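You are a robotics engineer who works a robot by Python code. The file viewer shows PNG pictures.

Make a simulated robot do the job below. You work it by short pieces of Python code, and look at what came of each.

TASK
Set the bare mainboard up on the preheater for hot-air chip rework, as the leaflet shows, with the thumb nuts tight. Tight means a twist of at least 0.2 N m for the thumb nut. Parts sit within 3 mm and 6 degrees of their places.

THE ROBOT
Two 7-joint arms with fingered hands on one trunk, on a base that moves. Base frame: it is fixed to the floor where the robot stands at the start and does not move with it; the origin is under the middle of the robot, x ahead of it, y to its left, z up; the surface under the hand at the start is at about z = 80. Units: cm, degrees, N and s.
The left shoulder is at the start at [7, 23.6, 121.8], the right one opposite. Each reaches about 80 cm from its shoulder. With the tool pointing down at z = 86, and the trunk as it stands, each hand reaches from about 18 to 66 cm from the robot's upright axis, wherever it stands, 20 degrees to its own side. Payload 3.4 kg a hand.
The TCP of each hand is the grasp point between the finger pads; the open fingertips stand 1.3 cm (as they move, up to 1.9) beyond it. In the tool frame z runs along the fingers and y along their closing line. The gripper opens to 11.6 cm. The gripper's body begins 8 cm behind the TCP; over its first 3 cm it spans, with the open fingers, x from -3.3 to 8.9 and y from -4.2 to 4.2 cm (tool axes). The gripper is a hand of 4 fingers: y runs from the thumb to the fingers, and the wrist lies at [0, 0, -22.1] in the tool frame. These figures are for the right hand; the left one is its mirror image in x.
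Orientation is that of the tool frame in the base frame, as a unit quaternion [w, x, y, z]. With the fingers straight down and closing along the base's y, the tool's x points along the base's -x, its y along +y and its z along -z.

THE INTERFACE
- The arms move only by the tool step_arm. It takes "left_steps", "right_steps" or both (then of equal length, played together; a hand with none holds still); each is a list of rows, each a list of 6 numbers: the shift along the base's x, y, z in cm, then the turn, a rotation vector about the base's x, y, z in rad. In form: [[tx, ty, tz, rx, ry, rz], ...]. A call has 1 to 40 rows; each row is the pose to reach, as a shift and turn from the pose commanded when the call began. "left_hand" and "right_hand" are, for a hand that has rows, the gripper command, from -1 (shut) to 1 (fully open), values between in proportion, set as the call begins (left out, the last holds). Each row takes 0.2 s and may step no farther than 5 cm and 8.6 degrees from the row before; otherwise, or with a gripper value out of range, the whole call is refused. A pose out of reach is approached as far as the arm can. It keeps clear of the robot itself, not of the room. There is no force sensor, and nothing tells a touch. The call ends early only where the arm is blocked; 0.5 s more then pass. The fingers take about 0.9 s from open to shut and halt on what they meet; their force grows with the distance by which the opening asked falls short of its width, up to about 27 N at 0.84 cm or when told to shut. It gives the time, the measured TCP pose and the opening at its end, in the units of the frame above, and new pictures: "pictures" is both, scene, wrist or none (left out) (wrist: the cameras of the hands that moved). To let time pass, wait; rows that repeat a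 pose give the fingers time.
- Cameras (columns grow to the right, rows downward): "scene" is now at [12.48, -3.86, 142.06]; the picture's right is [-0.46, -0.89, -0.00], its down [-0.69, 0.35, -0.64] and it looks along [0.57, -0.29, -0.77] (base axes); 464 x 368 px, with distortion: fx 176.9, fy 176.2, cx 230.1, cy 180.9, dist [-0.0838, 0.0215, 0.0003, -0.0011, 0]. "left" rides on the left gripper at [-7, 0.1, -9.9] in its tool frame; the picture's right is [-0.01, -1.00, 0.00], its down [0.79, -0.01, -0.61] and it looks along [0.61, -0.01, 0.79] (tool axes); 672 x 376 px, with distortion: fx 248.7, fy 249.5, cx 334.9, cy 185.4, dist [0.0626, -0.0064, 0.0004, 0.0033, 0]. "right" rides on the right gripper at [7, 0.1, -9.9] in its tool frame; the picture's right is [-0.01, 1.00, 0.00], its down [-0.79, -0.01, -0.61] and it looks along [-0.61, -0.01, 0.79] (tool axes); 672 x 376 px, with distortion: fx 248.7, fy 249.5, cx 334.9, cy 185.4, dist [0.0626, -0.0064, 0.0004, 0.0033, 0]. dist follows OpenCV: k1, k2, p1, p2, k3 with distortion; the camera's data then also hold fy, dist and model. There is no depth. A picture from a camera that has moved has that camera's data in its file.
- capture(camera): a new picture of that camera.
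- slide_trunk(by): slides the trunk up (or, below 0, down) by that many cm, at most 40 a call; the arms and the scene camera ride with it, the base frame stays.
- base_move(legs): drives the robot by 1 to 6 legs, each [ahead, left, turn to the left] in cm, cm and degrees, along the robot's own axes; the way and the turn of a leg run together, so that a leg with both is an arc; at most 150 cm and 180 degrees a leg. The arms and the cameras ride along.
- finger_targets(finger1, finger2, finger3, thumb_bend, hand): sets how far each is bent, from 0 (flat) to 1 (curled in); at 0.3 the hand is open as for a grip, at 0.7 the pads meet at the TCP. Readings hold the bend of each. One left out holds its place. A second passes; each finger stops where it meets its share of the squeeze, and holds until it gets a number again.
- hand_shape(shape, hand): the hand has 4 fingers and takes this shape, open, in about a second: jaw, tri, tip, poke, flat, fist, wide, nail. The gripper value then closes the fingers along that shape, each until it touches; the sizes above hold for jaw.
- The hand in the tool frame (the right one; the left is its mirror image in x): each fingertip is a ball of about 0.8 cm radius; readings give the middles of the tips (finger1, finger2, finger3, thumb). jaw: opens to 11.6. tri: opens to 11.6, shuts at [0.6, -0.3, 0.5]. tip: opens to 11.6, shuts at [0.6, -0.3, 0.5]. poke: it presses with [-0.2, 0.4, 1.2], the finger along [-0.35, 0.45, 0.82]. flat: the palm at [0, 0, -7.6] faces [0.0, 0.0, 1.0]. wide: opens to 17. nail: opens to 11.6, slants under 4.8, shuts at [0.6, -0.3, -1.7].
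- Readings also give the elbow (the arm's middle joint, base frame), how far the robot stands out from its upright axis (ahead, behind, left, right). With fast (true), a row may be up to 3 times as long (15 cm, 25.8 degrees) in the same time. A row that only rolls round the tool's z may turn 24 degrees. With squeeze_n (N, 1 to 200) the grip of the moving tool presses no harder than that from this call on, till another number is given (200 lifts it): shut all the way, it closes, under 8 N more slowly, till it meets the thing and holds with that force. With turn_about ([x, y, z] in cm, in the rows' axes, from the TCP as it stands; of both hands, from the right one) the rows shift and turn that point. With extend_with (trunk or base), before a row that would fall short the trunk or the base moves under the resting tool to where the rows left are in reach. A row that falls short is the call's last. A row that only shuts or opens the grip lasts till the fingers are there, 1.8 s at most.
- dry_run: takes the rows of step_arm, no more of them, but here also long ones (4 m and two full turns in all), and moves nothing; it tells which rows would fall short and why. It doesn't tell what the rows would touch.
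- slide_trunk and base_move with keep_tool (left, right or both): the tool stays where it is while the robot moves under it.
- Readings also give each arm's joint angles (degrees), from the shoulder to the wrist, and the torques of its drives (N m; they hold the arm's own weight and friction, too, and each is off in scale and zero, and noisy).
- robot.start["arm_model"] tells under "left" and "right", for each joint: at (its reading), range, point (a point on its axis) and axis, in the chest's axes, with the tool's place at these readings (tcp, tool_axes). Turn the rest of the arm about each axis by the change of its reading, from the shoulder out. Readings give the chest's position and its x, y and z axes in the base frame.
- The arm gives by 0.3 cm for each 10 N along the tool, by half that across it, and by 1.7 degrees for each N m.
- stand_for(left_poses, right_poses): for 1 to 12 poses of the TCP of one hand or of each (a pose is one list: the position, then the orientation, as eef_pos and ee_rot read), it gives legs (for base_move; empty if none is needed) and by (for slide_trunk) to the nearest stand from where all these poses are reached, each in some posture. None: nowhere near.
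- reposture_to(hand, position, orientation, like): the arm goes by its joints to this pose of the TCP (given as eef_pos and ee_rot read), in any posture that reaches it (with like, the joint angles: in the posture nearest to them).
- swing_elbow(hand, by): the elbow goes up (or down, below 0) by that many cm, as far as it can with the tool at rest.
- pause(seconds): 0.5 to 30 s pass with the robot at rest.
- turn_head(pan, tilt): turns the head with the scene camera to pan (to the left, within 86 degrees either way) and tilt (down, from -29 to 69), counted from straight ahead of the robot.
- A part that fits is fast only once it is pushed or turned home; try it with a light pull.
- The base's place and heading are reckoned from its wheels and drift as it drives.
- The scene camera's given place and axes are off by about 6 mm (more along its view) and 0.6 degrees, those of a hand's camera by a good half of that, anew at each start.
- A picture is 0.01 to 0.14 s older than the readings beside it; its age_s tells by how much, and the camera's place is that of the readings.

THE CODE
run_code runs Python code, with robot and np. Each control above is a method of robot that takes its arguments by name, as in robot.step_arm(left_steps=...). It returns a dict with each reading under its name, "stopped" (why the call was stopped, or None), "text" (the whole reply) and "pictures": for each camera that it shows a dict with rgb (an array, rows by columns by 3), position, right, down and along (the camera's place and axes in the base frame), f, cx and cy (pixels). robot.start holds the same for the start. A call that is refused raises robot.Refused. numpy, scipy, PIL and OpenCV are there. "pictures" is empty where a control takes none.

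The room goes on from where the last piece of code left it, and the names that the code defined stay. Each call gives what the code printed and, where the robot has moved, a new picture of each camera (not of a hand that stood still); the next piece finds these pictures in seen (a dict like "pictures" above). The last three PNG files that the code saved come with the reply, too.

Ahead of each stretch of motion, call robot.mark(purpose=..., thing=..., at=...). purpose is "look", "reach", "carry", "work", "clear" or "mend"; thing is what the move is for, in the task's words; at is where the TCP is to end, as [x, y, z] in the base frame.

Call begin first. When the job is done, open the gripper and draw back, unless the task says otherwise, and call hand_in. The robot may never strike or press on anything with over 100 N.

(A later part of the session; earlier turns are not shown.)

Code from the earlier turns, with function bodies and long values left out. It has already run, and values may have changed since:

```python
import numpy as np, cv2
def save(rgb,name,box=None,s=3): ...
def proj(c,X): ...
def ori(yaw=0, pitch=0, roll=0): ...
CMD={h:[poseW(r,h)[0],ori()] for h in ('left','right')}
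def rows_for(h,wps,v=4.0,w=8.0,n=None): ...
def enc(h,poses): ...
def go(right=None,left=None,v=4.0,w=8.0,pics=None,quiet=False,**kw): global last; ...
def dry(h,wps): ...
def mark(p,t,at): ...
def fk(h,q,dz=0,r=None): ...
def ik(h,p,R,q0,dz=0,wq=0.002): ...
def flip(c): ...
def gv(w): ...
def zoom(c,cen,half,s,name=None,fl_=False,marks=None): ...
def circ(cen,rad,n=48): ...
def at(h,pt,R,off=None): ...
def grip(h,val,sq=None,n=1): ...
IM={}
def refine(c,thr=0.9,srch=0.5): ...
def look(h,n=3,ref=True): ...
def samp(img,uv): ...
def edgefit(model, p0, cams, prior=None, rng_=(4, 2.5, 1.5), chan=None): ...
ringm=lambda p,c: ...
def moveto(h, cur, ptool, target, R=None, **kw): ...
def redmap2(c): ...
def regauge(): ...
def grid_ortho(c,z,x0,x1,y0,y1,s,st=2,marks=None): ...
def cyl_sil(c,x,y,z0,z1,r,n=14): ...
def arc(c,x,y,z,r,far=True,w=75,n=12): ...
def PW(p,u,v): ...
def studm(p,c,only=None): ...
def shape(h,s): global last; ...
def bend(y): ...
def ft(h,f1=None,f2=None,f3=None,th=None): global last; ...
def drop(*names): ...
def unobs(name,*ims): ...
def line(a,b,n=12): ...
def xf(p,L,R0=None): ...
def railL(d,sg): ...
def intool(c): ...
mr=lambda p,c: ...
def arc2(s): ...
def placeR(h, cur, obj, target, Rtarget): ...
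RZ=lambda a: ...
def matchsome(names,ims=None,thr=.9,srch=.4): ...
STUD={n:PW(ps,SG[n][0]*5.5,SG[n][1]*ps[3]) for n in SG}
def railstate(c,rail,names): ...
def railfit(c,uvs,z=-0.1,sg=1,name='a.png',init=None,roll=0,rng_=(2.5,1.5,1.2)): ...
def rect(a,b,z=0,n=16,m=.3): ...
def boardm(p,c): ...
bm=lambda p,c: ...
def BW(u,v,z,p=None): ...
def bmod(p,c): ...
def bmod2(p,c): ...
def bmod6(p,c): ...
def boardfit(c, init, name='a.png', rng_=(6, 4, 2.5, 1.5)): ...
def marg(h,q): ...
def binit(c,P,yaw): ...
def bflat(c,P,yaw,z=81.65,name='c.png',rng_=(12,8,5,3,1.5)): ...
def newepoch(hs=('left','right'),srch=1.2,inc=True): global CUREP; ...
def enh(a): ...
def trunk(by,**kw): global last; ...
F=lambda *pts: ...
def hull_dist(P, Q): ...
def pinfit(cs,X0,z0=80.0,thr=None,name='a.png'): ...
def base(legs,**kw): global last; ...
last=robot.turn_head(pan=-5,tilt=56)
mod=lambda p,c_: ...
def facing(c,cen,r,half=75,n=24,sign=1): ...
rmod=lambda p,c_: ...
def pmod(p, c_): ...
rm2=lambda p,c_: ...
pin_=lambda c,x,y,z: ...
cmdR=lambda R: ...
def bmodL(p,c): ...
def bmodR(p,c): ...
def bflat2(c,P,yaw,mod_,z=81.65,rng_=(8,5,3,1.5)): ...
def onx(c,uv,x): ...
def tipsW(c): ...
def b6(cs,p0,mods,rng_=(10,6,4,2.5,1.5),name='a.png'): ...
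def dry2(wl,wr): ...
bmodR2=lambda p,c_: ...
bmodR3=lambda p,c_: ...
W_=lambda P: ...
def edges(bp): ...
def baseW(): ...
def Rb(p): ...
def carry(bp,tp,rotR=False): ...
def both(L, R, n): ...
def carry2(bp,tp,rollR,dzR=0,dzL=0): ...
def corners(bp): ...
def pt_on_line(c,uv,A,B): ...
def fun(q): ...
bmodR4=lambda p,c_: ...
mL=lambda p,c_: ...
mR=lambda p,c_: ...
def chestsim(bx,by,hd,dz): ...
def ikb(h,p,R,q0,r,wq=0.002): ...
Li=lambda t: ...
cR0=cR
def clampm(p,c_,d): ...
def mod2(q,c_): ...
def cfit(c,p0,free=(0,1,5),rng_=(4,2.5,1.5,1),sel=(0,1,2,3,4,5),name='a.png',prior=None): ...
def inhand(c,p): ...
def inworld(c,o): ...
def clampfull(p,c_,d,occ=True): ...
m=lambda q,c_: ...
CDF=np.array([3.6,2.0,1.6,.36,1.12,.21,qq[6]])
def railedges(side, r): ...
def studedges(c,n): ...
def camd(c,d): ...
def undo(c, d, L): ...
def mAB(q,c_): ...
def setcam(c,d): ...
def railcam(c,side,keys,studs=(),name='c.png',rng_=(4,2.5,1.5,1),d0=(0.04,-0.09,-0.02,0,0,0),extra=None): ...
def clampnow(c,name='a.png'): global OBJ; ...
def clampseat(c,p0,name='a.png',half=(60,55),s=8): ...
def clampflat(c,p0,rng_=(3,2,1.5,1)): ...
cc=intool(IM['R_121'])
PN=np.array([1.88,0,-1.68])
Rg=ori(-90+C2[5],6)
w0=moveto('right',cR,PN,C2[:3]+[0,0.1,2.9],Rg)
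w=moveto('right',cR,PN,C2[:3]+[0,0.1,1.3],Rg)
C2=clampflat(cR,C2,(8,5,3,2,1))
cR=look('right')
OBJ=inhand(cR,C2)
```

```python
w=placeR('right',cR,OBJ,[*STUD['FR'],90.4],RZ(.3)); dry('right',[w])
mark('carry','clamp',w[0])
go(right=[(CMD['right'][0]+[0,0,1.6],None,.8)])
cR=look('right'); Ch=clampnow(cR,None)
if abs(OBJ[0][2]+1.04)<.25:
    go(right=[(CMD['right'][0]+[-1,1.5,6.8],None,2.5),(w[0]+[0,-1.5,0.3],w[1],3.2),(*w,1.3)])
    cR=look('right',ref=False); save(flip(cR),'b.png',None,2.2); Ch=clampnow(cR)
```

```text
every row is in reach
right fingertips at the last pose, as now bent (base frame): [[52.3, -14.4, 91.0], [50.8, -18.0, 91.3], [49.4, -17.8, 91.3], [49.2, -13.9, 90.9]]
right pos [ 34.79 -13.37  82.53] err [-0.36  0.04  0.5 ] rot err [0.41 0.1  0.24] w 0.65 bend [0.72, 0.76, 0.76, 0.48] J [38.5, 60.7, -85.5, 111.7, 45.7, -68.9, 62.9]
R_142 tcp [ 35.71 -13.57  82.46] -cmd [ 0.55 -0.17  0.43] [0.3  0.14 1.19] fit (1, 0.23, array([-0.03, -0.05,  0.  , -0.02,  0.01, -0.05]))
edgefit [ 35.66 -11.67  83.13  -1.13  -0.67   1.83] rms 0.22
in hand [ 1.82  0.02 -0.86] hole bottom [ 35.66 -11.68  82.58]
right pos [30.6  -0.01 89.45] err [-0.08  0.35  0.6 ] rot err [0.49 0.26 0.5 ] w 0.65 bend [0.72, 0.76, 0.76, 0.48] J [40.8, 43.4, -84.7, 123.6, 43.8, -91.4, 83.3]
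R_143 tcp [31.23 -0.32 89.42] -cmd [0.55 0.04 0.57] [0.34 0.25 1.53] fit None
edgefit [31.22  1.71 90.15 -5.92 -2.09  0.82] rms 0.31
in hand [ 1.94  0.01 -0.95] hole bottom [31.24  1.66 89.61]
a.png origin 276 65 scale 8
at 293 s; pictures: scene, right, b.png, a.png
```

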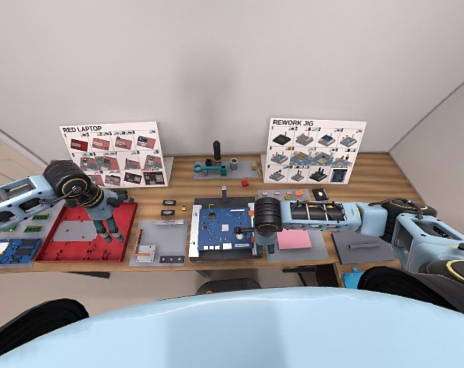

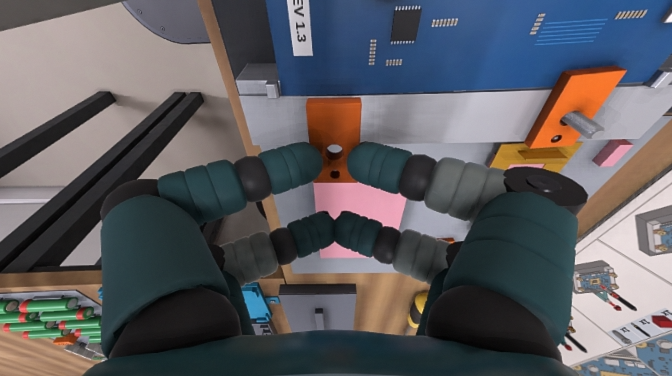

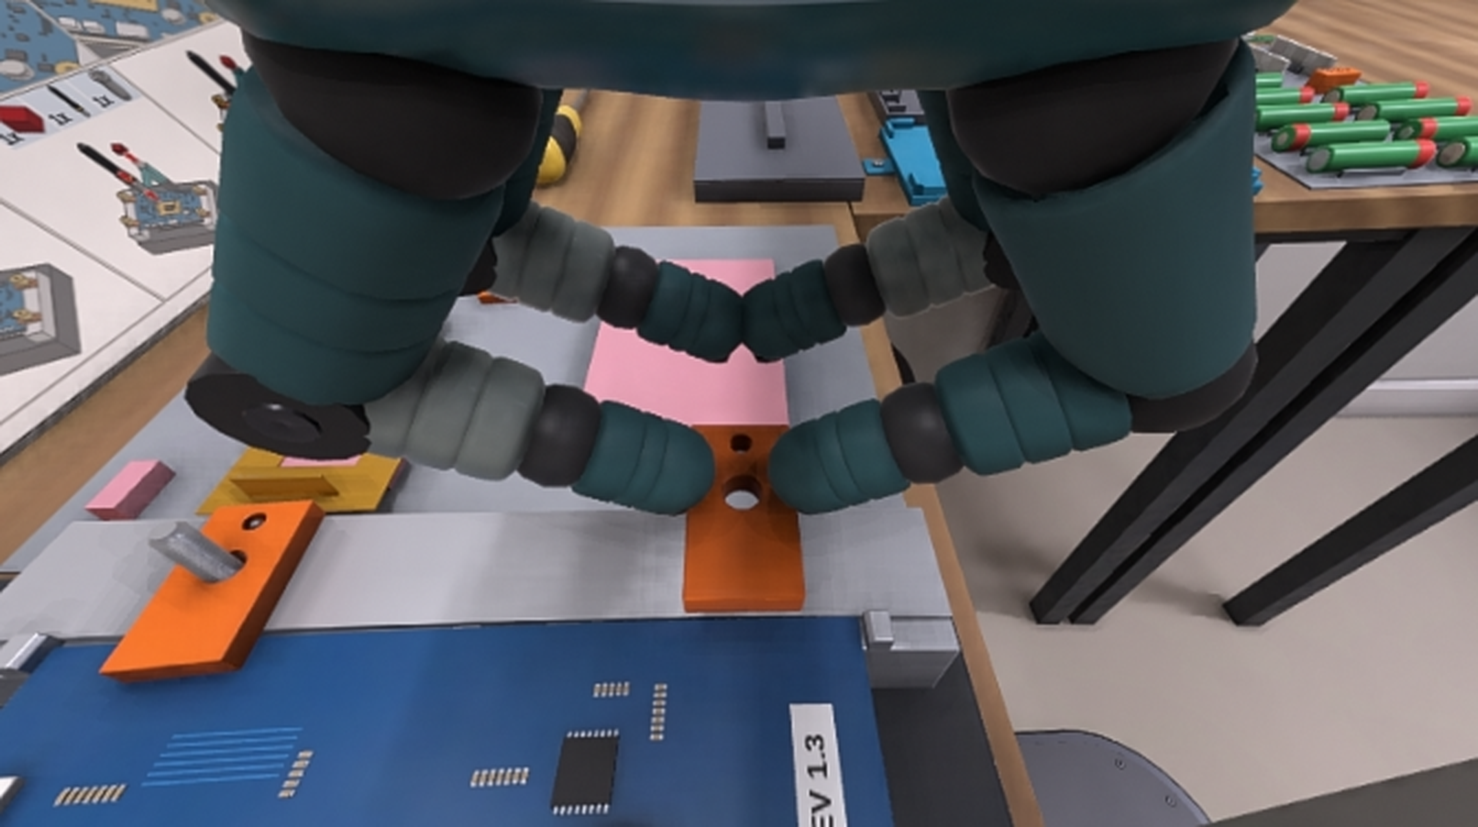

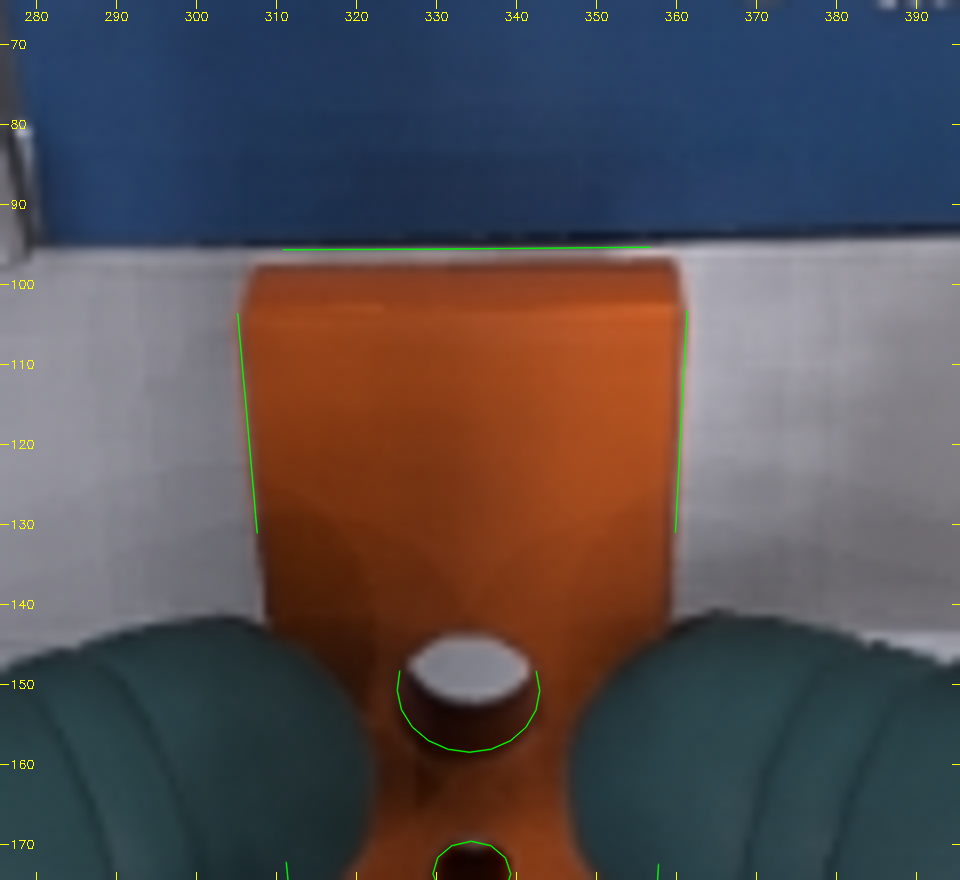

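```python
def clampN(p,c_,d=None):
    L,W,ub,rb_,us,rs,t=CDF; e=L-ub; h=1.0
    out=[line([-h+.15,e,-t],[h-.15,e,-t],14),line([-h+.15,e,0],[h-.15,e,0],8),line([-h+.2,-ub,0],[h-.2,-ub,0],10),circ([0,0,0],rb_,20)[2:9],circ([0,0,0],rb_,20)[11:20],circ([0,-us,0],rs,12),circ([0,0,-t],rb_,20)[12:19]]
    for s in (-1,1): out+=[line([s*h,e-.1,0],[s*h,.5,0],14)]
    return xf(p,out)
def clampnowN(c,name='a.png',rng_=(1.5,1.2,1),p0=None,hole=True):
    global OBJ
    m=lambda p,c_:[l for i,l in enumerate(clampN(p,c_)) if hole or i not in (3,4,6)]
    p=edgefit(m,inworld(c,OBJ) if p0 is None else p0,[c],prior=[1,1,1,10,10,10],rng_=rng_); OBJ=inhand(c,p); print('in hand',OBJ[0],'hole bottom',p[:3]+Rb(p).apply([0,0,-.55]))
    if name: zoom(c,(336,140),(60,55),8,name,marks=[(proj(c,L),(0,255,0),'l') for L in m(p,c)])
    return p
KFR=['endF',('outF',slice(0,5)),('outM',slice(2,12)),('wall',slice(0,3)),('wall',slice(8,21))]
OBJ=inhand(IM['R_142'],np.array([35.66,-11.67,83.13,-1.13,-.67,1.83]))
railcam(cR,'R',KFR,['BR']); Ch=clampnowN(cR)
```

```text
edgefit [-0.   -0.02 -0.05  0.06 -0.04 -0.07] rms 0.2
c.png origin 0 0 scale 2
edgefit [31.22  1.6  90.03 -4.15 -1.41  0.71] rms 0.19
in hand [ 1.85  0.01 -0.87] hole bottom [31.23  1.56 89.48]
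a.png origin 276 85 scale 8
at 293 s; pictures: c.png, a.png
```

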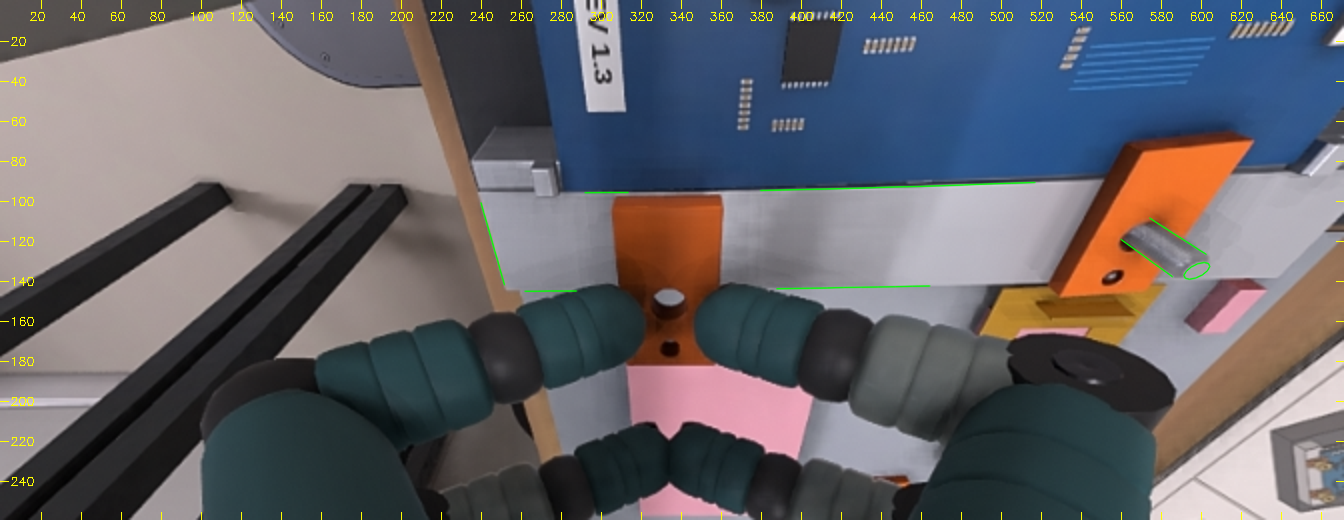

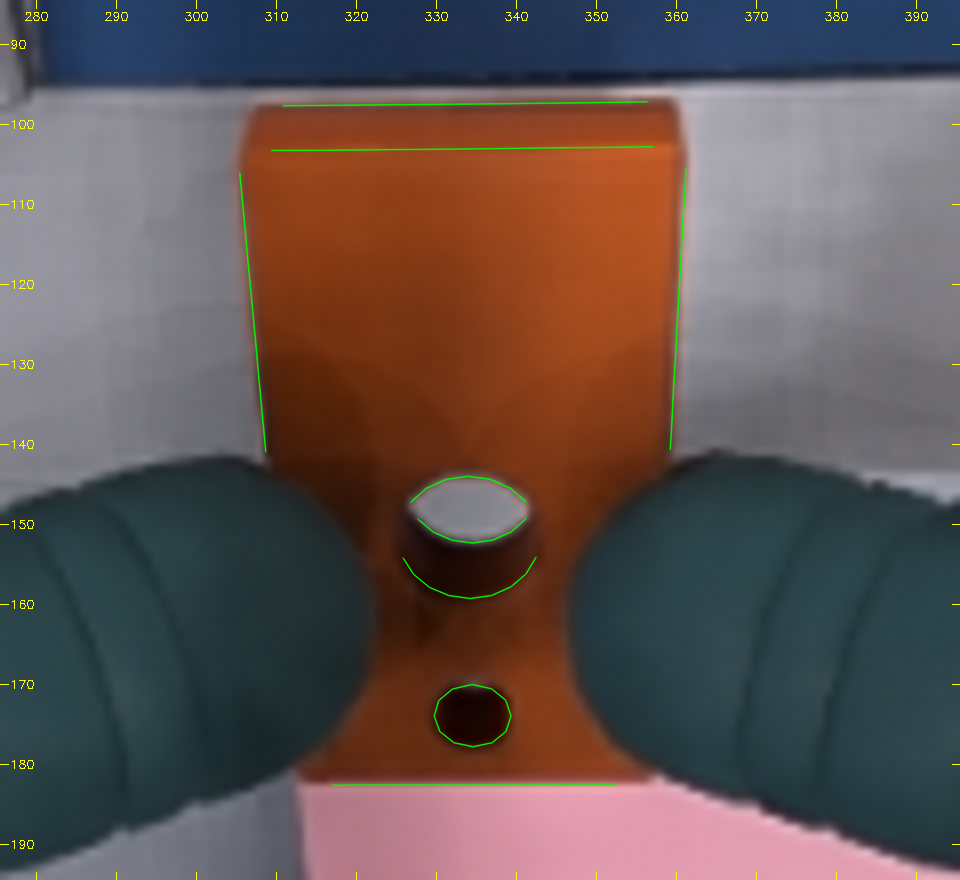

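```python
w=placeR('right',cR,OBJ,[31.16,1.44,89.70],RZ(0)); go(right=[(*w,.4)],w=3)
cR=look('right',ref=False); railcam(cR,'R',KFR,['BR'],name=None); Ch=clampnowN(cR)
hb=Ch[:3]+Rb(Ch).apply([0,0,-.55]); e=np.linalg.norm(hb[:2]-[31.16,1.44]); print(e)
if e<.16:
    w1=placeR('right',cR,OBJ,[31.16,1.44,89.64],RZ(0)); w2=placeR('right',cR,OBJ,[31.16,1.44,88.95],RZ(0))
    go(right=[(*w1,.4),(*w2,.25)])
    cR=look('right',ref=False); railcam(cR,'R',KFR,['BR'],name=None); Ch=clampnowN(cR,'b.png',rng_=(3,2,1.5,1),hole=False)
```

```text
right pos [30.56 -0.2  88.82] err [-0.03  0.27  0.44] rot err [ 0.18 -0.28  0.27] w 0.62 bend [0.72, 0.76, 0.77, 0.48] J [39.4, 46.8, -83.5, 124.0, 45.1, -85.9, 81.6]
R_144 tcp [31.03 -0.58 88.78] -cmd [ 0.45 -0.11  0.4 ] [ 0.18 -0.1   1.31] fit None
edgefit [ 0.04 -0.04  0.01  0.04 -0.07 -0.09] rms 0.21
edgefit [31.15  1.29 89.61 -0.7   5.11 -0.31] rms 0.3
in hand [ 1.87  0.05 -0.89] hole bottom [31.1   1.28 89.06]
a.png origin 276 85 scale 8
0.1677006980169151
at 294 s; pictures: scene, right, a.png
```

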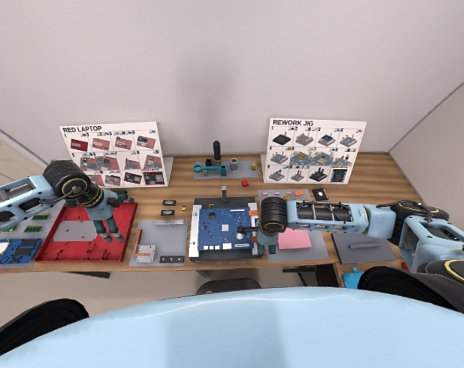

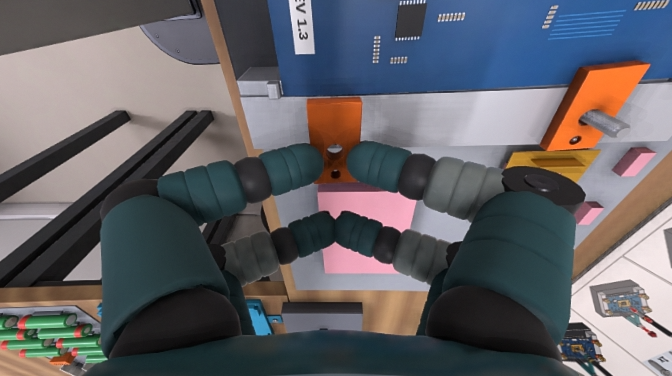

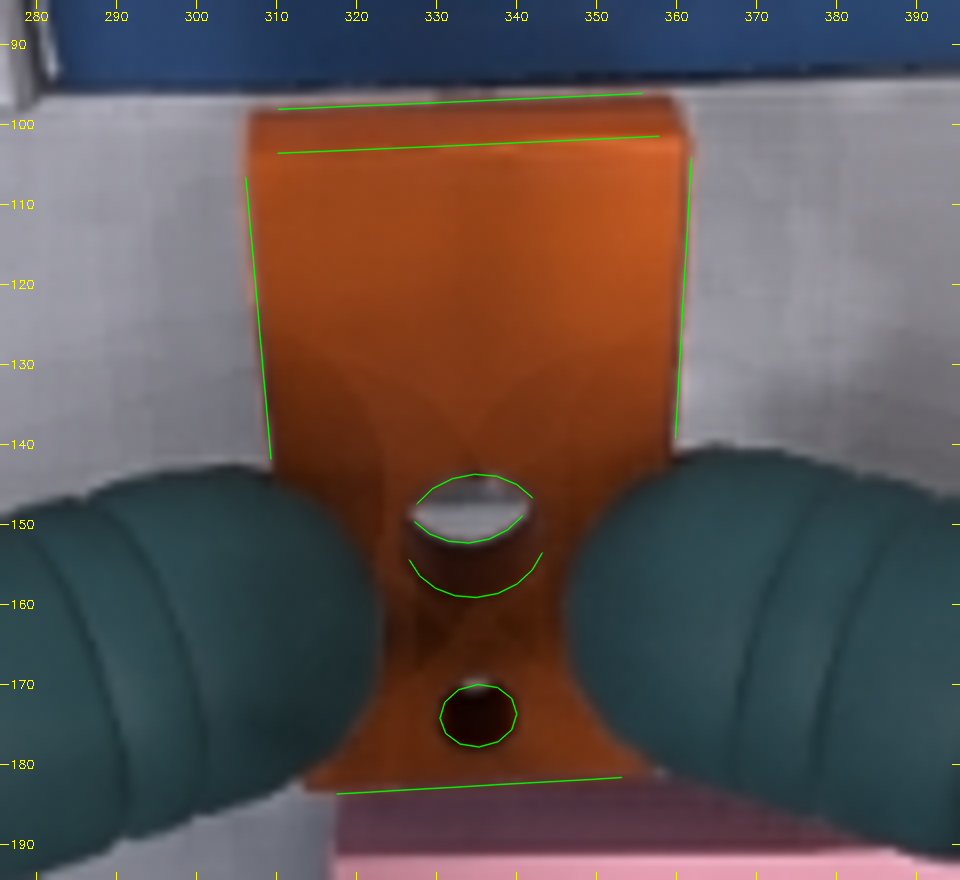

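```python
p0=CMD['right'][0].copy()
go(right=[(p0+[.05,.17,0.04],None,.4),(p0+[.05,.17,0.0],None,.4),(p0+[.03,.15,-.7],None,.25)])
cR=look('right',ref=False); railcam(cR,'R',KFR,['BR'],name=None); Ch=clampnowN(cR,'b.png',rng_=(3,2,1.5,1),hole=False)
```

```text
right pos [30.41 -0.27 88.16] err [-0.21  0.04  0.48] rot err [ 0.25 -0.03  0.42] w 0.58 bend [0.72, 0.76, 0.77, 0.48] J [38.8, 46.2, -83.9, 122.9, 44.4, -85.2, 81.5]
R_145 tcp [30.98 -0.5  88.21] -cmd [ 0.37 -0.18  0.53] [ 0.13 -0.04  1.25] fit None
edgefit [ 0.04  0.05 -0.06  0.1  -0.06 -0.02] rms 0.27
edgefit [31.11  1.47 88.96 -1.04  5.41 -0.53] rms 0.22
in hand [ 1.88  0.05 -0.89] hole bottom [31.06  1.46 88.41]
b.png origin 276 85 scale 8
at 295 s; pictures: scene, right, b.png
```

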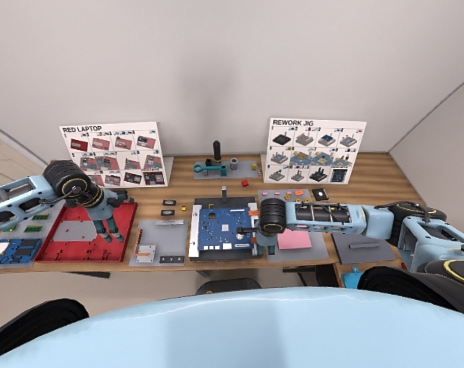

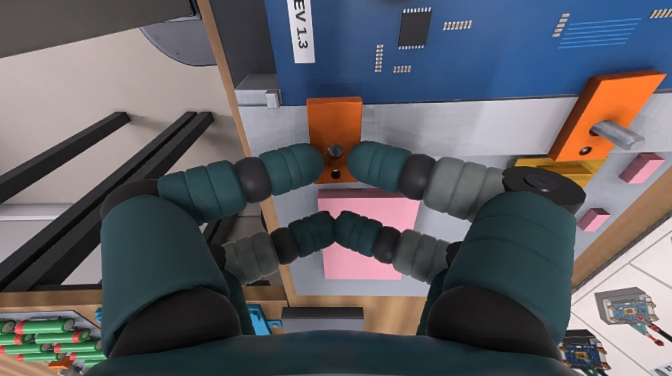

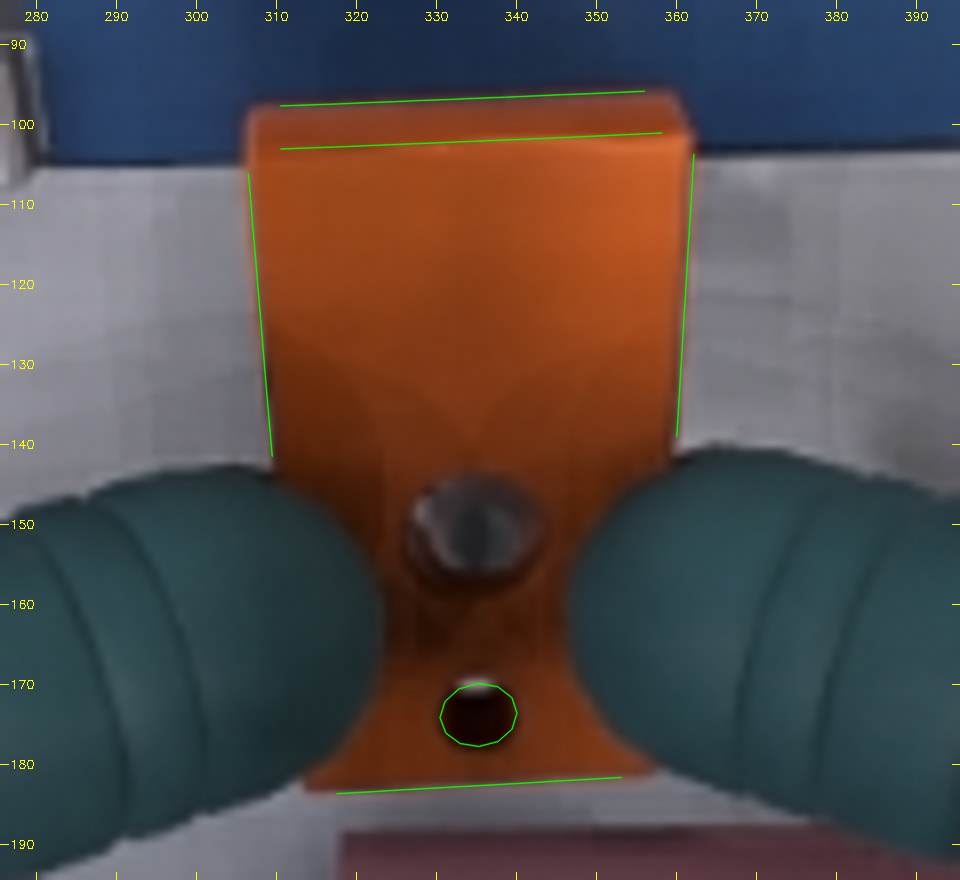

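```python
p0=CMD['right'][0].copy()
go(right=[(p0+[.08,-.03,-1.45],None,.4)])
cR=look('right',ref=False); railcam(cR,'R',KFR,['BR'],name=None); Ch=clampnowN(cR,'b.png',rng_=(3,2,1.5,1),hole=False)
mark('clear','clamp',CMD['right'][0]+[0,0,3])
grip('right',gv(3.4),200)
cR=look('right',ref=False); railcam(cR,'R',KFR,['BR'],name=None); p=clampseat(cR,[31.15,1.44,87.4,0,0,0])
```

```text
right pos [30.36 -0.2  86.86] err [-0.33  0.15  0.63] rot err [ 0.34 -0.27  0.27] w 0.6 bend [0.72, 0.76, 0.76, 0.48] J [37.8, 45.7, -84.5, 120.9, 43.0, -83.4, 80.8]
R_146 tcp [30.9  -0.49 86.86] -cmd [ 0.21 -0.14  0.63] [ 0.33 -0.23  1.27] fit None
edgefit [ 0.02 -0.14 -0.38  0.05  0.02 -0.01] rms 0.21
edgefit [30.94  1.15 87.19 -4.58  0.94 -0.03] rms 0.2
in hand [ 1.75 -0.   -0.78] hole bottom [30.93  1.11 86.64]
b.png origin 276 85 scale 8
right pos [30.4  -0.15 86.78] err [-0.3   0.19  0.55] rot err [ 0.26 -0.2   0.43] w 3.27 bend [0.62, 0.62, 0.62, 0.48] J [37.8, 45.6, -84.5, 120.6, 43.0, -83.4, 80.8]
[[1.92, 2.38, -1.66], [-1.95, 2.46, -1.65], [-1.92, -2.35, -1.69], [1.95, -2.48, -1.7]]
R_147 tcp [31.04 -0.45 86.74] -cmd [ 0.35 -0.1   0.51] [ 0.21 -0.11  1.29] fit None
edgefit [ 0.   -0.06 -0.02  0.05 -0.02  0.02] rms 0.16
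edgefit [31.15  1.43 87.34  0.22 -0.09  2.73] rms 0.12
a.png origin 276 94 scale 8
at 298 s; pictures: scene, right, b.png, a.png
```

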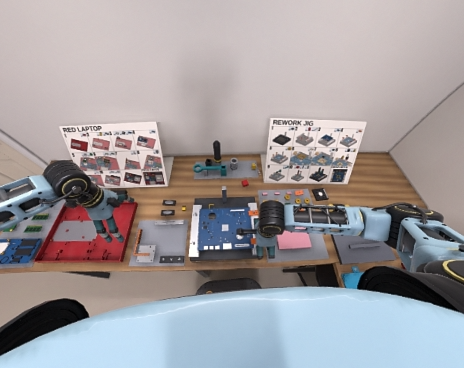

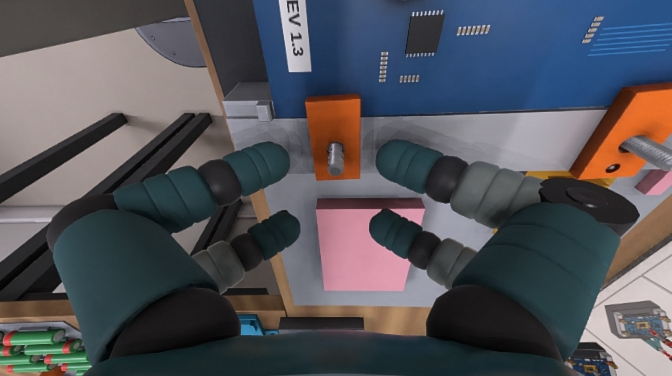

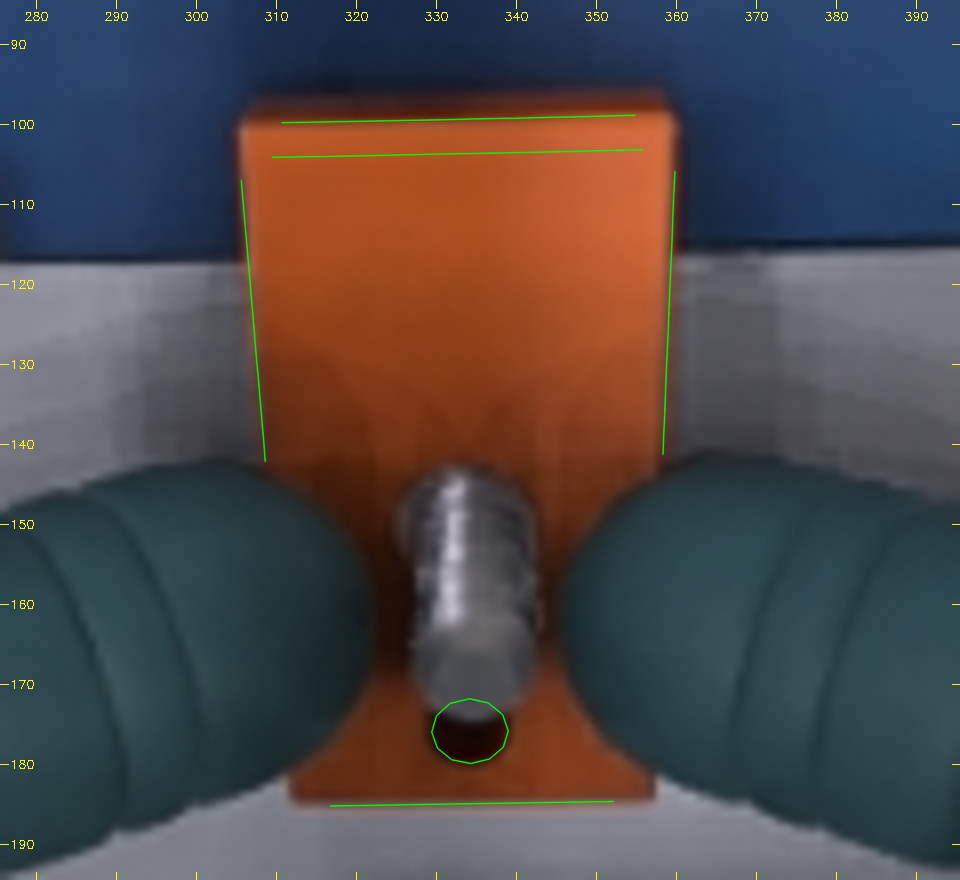

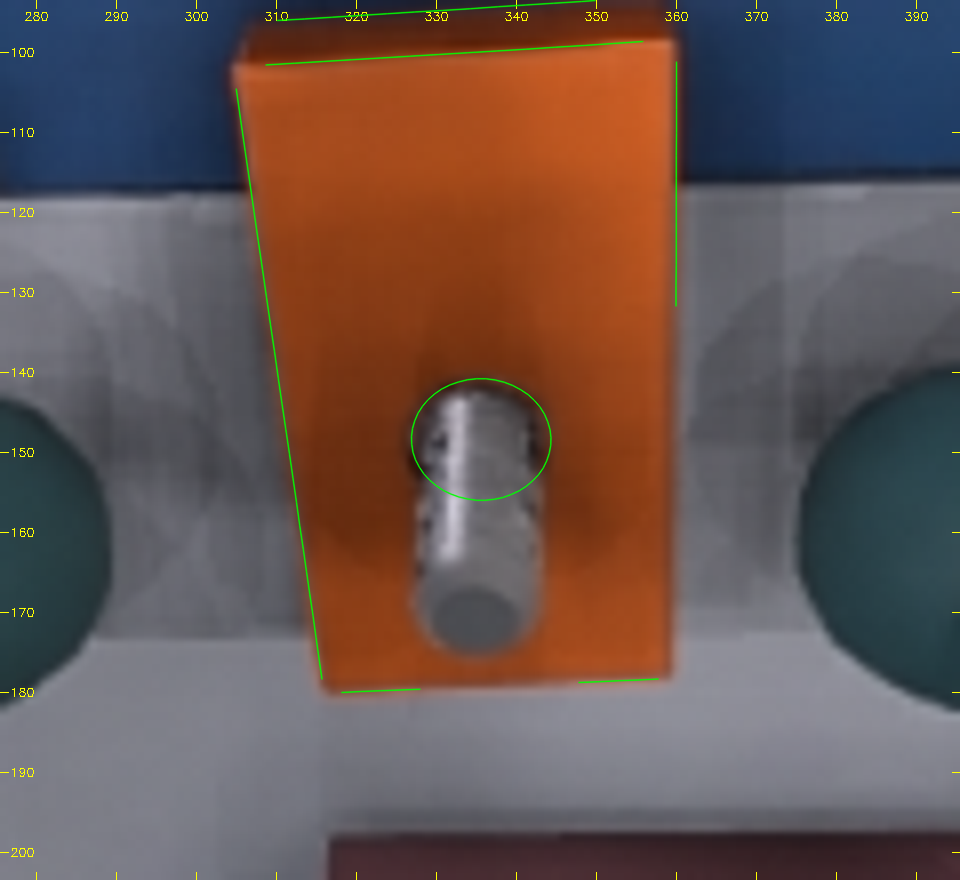

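```python
C4=clampflat(cR0,[44.95,-20.5,80.7,0,0,2],(4,3,2,1)); 
Rg=ori(-90+C4[5],25); P4=C4[:3]+RZ(C4[5]).apply([0,.25,0])
w=moveto('right',cR,PN,P4+[-.1,0,3.0],Rg); dry('right',[w,(at('right',[31,23.85,90.5],ori(90,25),PN),ori(0,25)),(at('right',[31,23.85,88.2],ori(90,25),PN),ori(90,25)),(at('right',[42,23.9,88.2],ori(90,25),PN),ori(90,25))])
drop('c4')
mark('reach','clamp',P4-Rg.apply(PN))
go(right=[(CMD['right'][0]+[0.1,0,3.0],None,1.6),(w[0]+[-3,5,5],w[1],4),(*w,2.2)],right_hand=gv(2.8))
cR=look('right'); print(tipsW(cR)); C4=clampflat(cR,C4,(6,4,2,1)); save(flip(cR),'b.png',None,2.2)
```

```text
edgefit [ 44.94 -20.87  80.24   7.42] rms 0.16
right hand would fall short: row 10, 11 (row 10: the arm would meet the robot's body; short by 0.1 cm and 67.0 degrees; another posture of the arm reaches the last pose; with extend_with the robot looks for a place from which the rows are in reach)
right fingertips at the last pose, as now bent (base frame): [[63.0, 6.3, 88.7], [63.5, 9.7, 90.3], [68.3, 9.0, 90.3], [67.8, 5.6, 88.8]]
right pos [ 44.56 -22.65  82.47] err [-0.2   0.22  0.44] rot err [0.53 0.41 0.47] w 2.7 bend [0.64, 0.64, 0.64, 0.48] J [46.6, 52.4, -87.1, 90.5, 41.8, -77.3, 48.5]
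R_148 tcp [ 45.48 -22.63  82.59] -cmd [0.72 0.24 0.56] [0.48 0.4  1.48] fit (3, 0.42, array([ 0.  , -0.09, -0.06,  0.  ,  0.01, -0.07]))
[[ 47.36 -19.91  83.32]
 [ 47.79 -23.4   84.95]
 [ 43.47 -23.9   84.9 ]
 [ 42.95 -20.54  83.29]]
edgefit [ 44.93 -20.59  80.62   7.41] rms 0.17
at 301 s; pictures: scene, right, b.png
```

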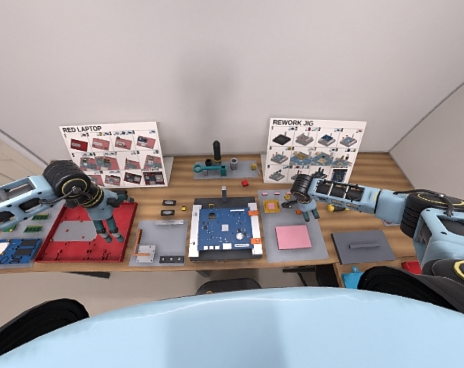

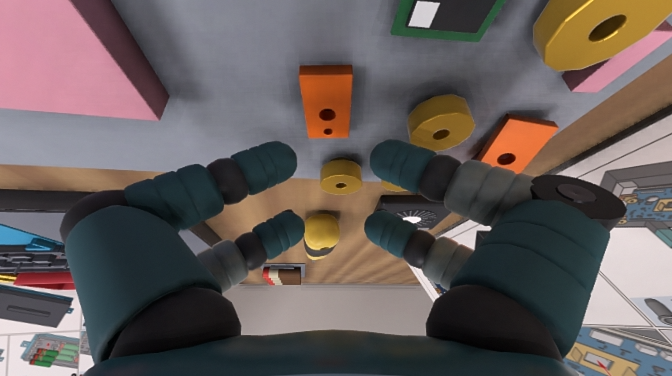

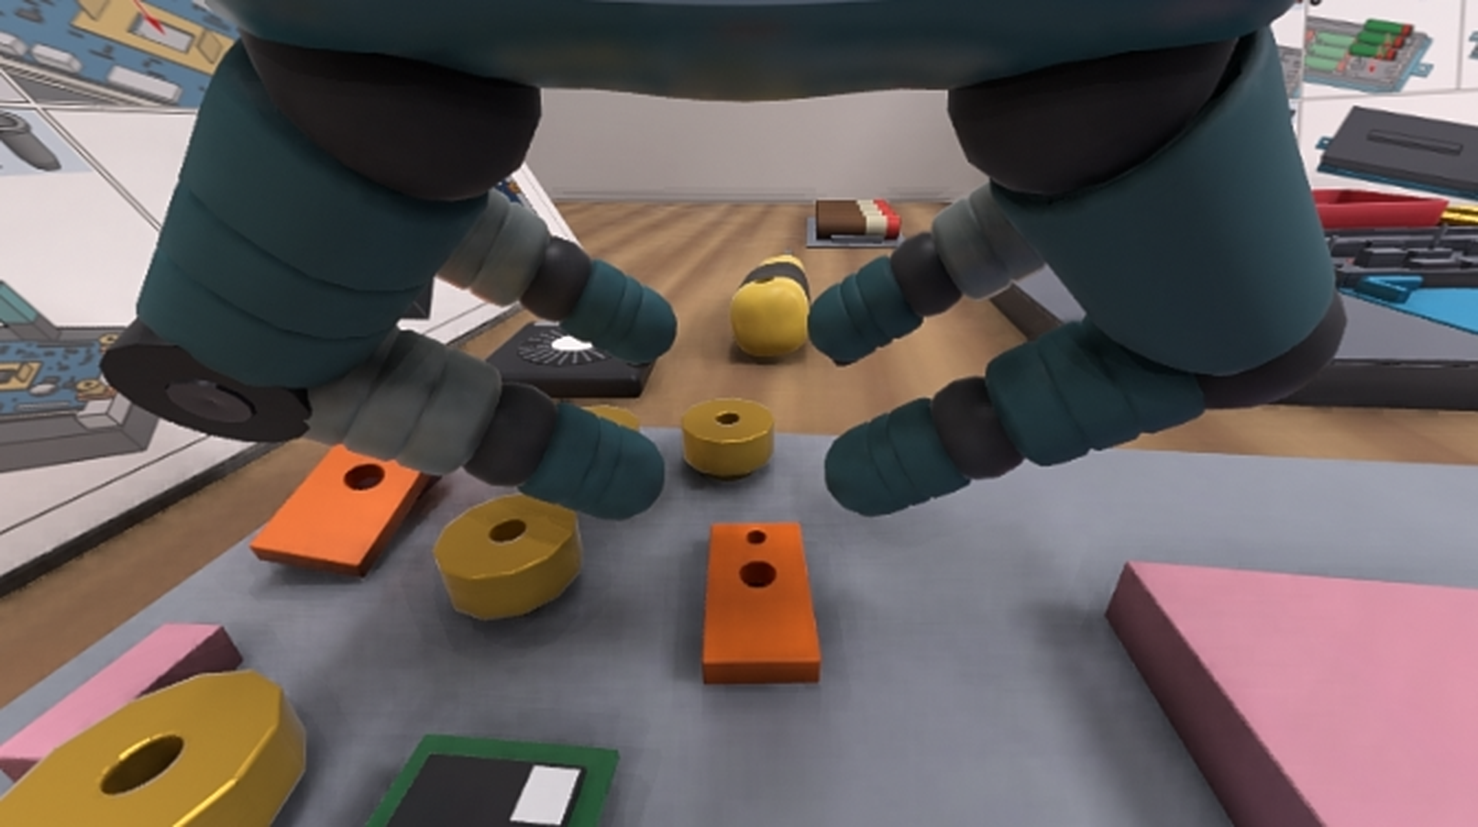

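```python
def dryf(h,wps,v=8,w=15):
    ps=rows_for(h,wps,v,w); t=robot.dry_run(**{h+'_steps':enc(h,ps)}); print(len(ps),t['text'].split('\n')[0])
for pt in (25,15,5):
    for st in ('FL','BL'):
        dryf('right',[(at('right',[40,-8,93],ori(-50,pt),PN),ori(-50,pt)),(at('right',[38,10,93],ori(20,pt),PN),ori(20,pt)),(at('right',[*STUD[st],91],ori(90,pt),PN),ori(90,pt)),(at('right',[*STUD[st],88],ori(90,pt),PN),ori(90,pt))])
        q,e=ik('right',at('right',[*STUD[st],88],ori(90,pt),PN),ori(90,pt),np.array([35,-10,-70,80,26,-90,-100.])); print(pt,st,q.round(0),round(e,2),fk('right',q)[2][3])
```

```text
14 every row is in reach
25 FL [  22.    8.  -70.   95.   31.  -71. -108.] 0.0 [ 20.91 -11.87 107.26]
14 every row is in reach
25 BL [  32.    0.  -60.   73.   41.  -69. -124.] 0.0 [ 24.96  -8.19 109.75]
14 every row is in reach
15 FL [  26.    2.  -72.   89.   29.  -81. -105.] 0.0 [ 22.14  -8.81 107.98]
14 every row is in reach
15 BL [  36.   -5.  -63.   67.   37.  -76. -120.] 0.0 [ 26.09  -5.41 111.15]
14 every row is in reach
5 FL [  29.   -5.  -74.   81.   28.  -89. -103.] 0.0 [ 22.99  -5.48 109.02]
14 every row is in reach
5 BL [  40.  -12.  -66.   57.   34.  -82. -118.] 0.0 [ 26.73  -2.01 112.95]
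at 301 s; pictures: scene
```

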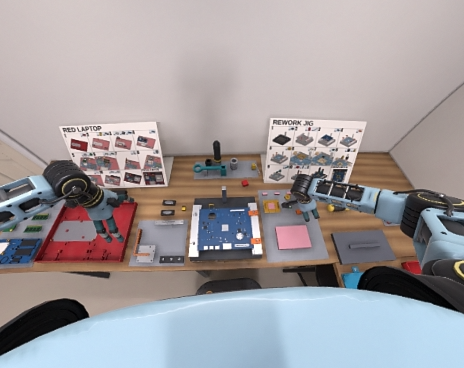

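```python
Rg=ori(-90+C4[5],25); P4=C4[:3]+RZ(C4[5]).apply([-.15,.45,0.45])
w=moveto('right',cR,PN,P4,Rg); go(right=[(*w,.7)])
cR=look('right'); print(tipsW(cR)); C4=clampflat(cR,C4,(6,4,2,1)); save(flip(cR),'b.png',None,2.2)
```

```text
right pos [ 43.85 -22.75  80.44] err [-0.46  0.05  0.66] rot err [0.41 0.31 0.19] w 2.71 bend [0.65, 0.64, 0.64, 0.48] J [44.7, 50.1, -87.6, 86.5, 40.3, -75.1, 49.4]
R_149 tcp [ 45.04 -22.74  80.43] -cmd [0.74 0.06 0.65] [0.45 0.2  1.24] fit (1, 0.15, array([ 0.03, -0.05,  0.06, -0.02, -0.02, -0.  ]))
[[ 46.89 -20.01  81.21]
 [ 47.34 -23.52  82.8 ]
 [ 43.01 -23.98  82.75]
 [ 42.53 -20.63  81.11]]
edgefit [ 44.96 -20.59  80.6    7.47] rms 0.16
at 302 s; pictures: scene, right, b.png
```

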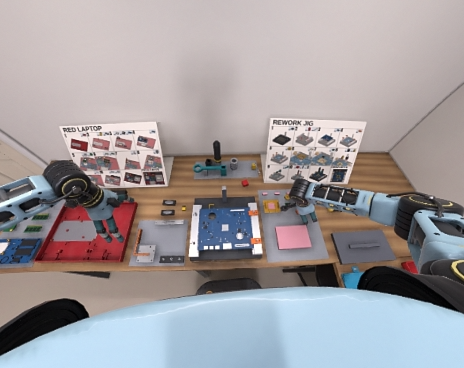

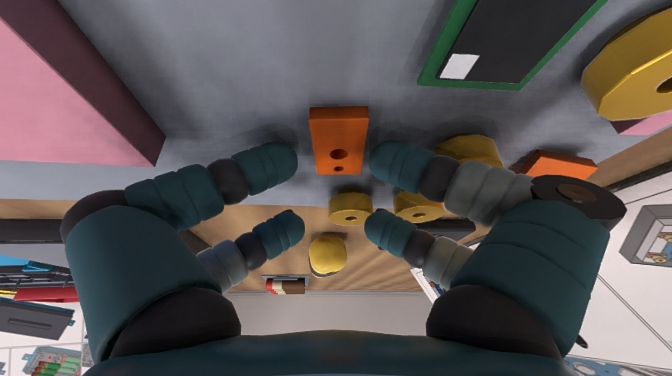

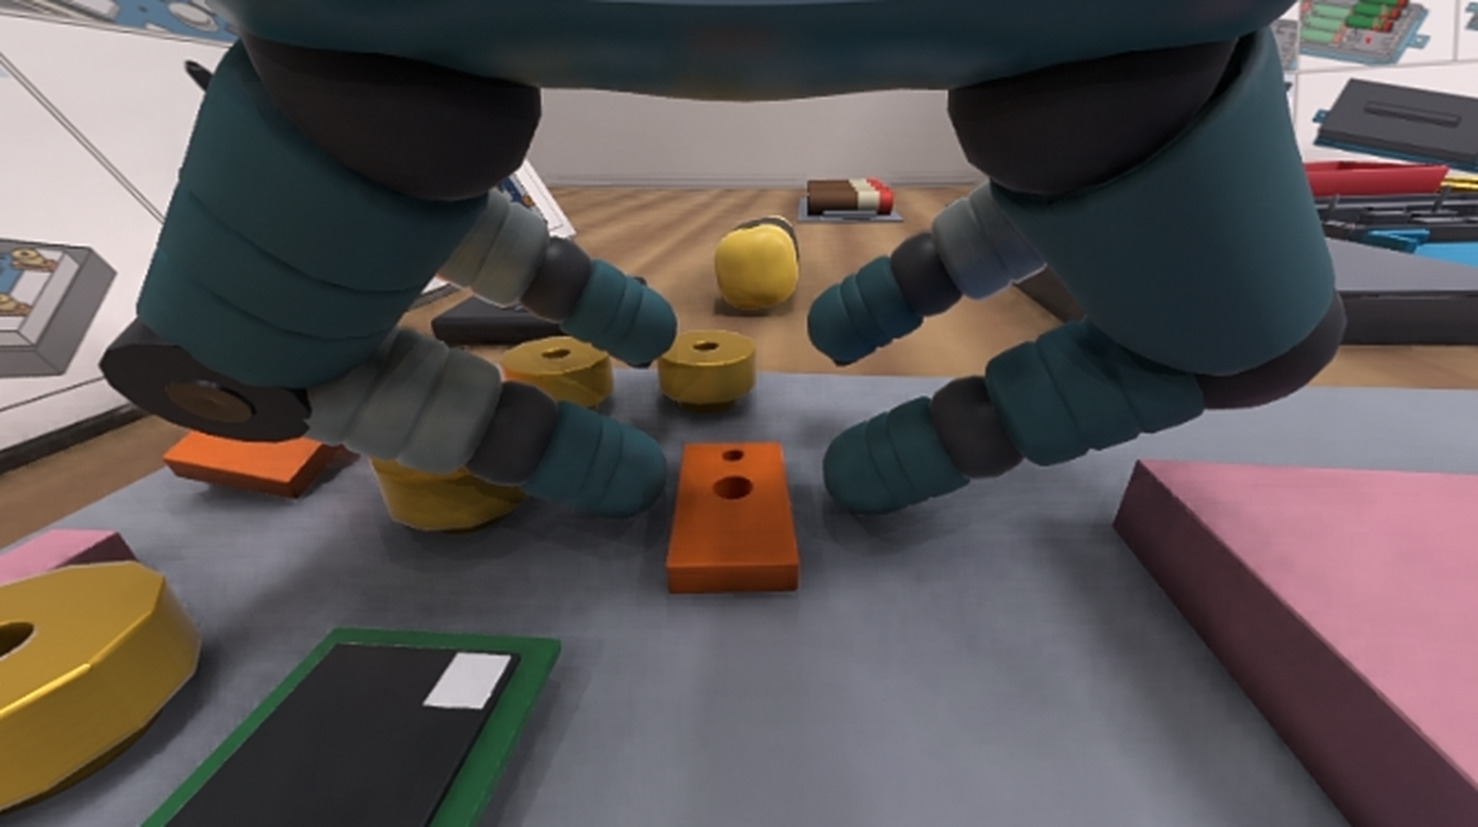

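```python
grip('right',-1,5); cR=look('right'); print(tipsW(cR)); OBJ=inhand(cR,C4+[-.2,0,0,0,0,0]); Ch=clampnowN(cR,'b.png',rng_=(5,3,2,1),hole=False)
mark('carry','clamp',at('right',[*STUD['BL'],88.2],ori(90,25),PN))
go(right=[(CMD['right'][0]+[0,0,2.4],None,.8)])
cR=look('right'); print(last['right_fingertips']); Ch=clampnowN(cR,rng_=(4,3,2,1),hole=False); save(flip(cR),'c.png',None,2.2)
```

```text
right pos [ 43.86 -22.75  80.39] err [-0.45  0.05  0.61] rot err [0.41 0.49 0.24] w 0.96 bend [0.7, 0.75, 0.75, 0.48] J [44.7, 50.1, -87.6, 86.4, 40.5, -75.0, 49.2]
[[1.83, 1.54, -1.8], [-1.88, 0.66, -1.71], [-1.92, -0.71, -1.71], [1.9, -1.53, -1.82]]
R_150 tcp [ 45.06 -22.73  80.39] -cmd [0.75 0.06 0.6 ] [0.52 0.34 1.22] fit (1, 0.15, array([ 0.04, -0.05,  0.06, -0.02, -0.02, -0.  ]))
[[ 46.28 -20.14  81.25]
 [ 45.83 -23.63  82.73]
 [ 44.48 -23.83  82.74]
 [ 43.23 -20.45  81.23]]
edgefit [ 44.79 -20.62  80.61  -0.23   0.33   7.07] rms 0.22
in hand [ 1.84 -0.   -1.1 ] hole bottom [ 44.79 -20.62  80.06]
b.png origin 276 85 scale 8
right pos [ 44.05 -22.66  82.73] err [-0.26  0.14  0.55] rot err [0.39 0.47 0.16] w 0.76 bend [0.72, 0.76, 0.76, 0.48] J [45.9, 52.8, -86.5, 91.4, 41.3, -78.3, 49.2]
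R_151 tcp [ 44.97 -22.64  82.77] -cmd [0.66 0.16 0.59] [0.31 0.54 1.18] fit (2, 0.45, array([-0.02, -0.01, -0.  , -0.02,  0.  ,  0.02]))
[[1.85, 1.37, -1.85], [-1.85, 0.62, -1.78], [-1.94, -0.63, -1.94], [1.94, -1.24, -1.73]]
edgefit [ 44.75 -21.13  82.56  -2.98   1.34   7.5 ] rms 0.27
in hand [ 1.47 -0.03 -0.46] hole bottom [ 44.74 -21.16  82.01]
a.png origin 276 85 scale 8
at 304 s; pictures: scene, right, b.png, a.png, c.png
```

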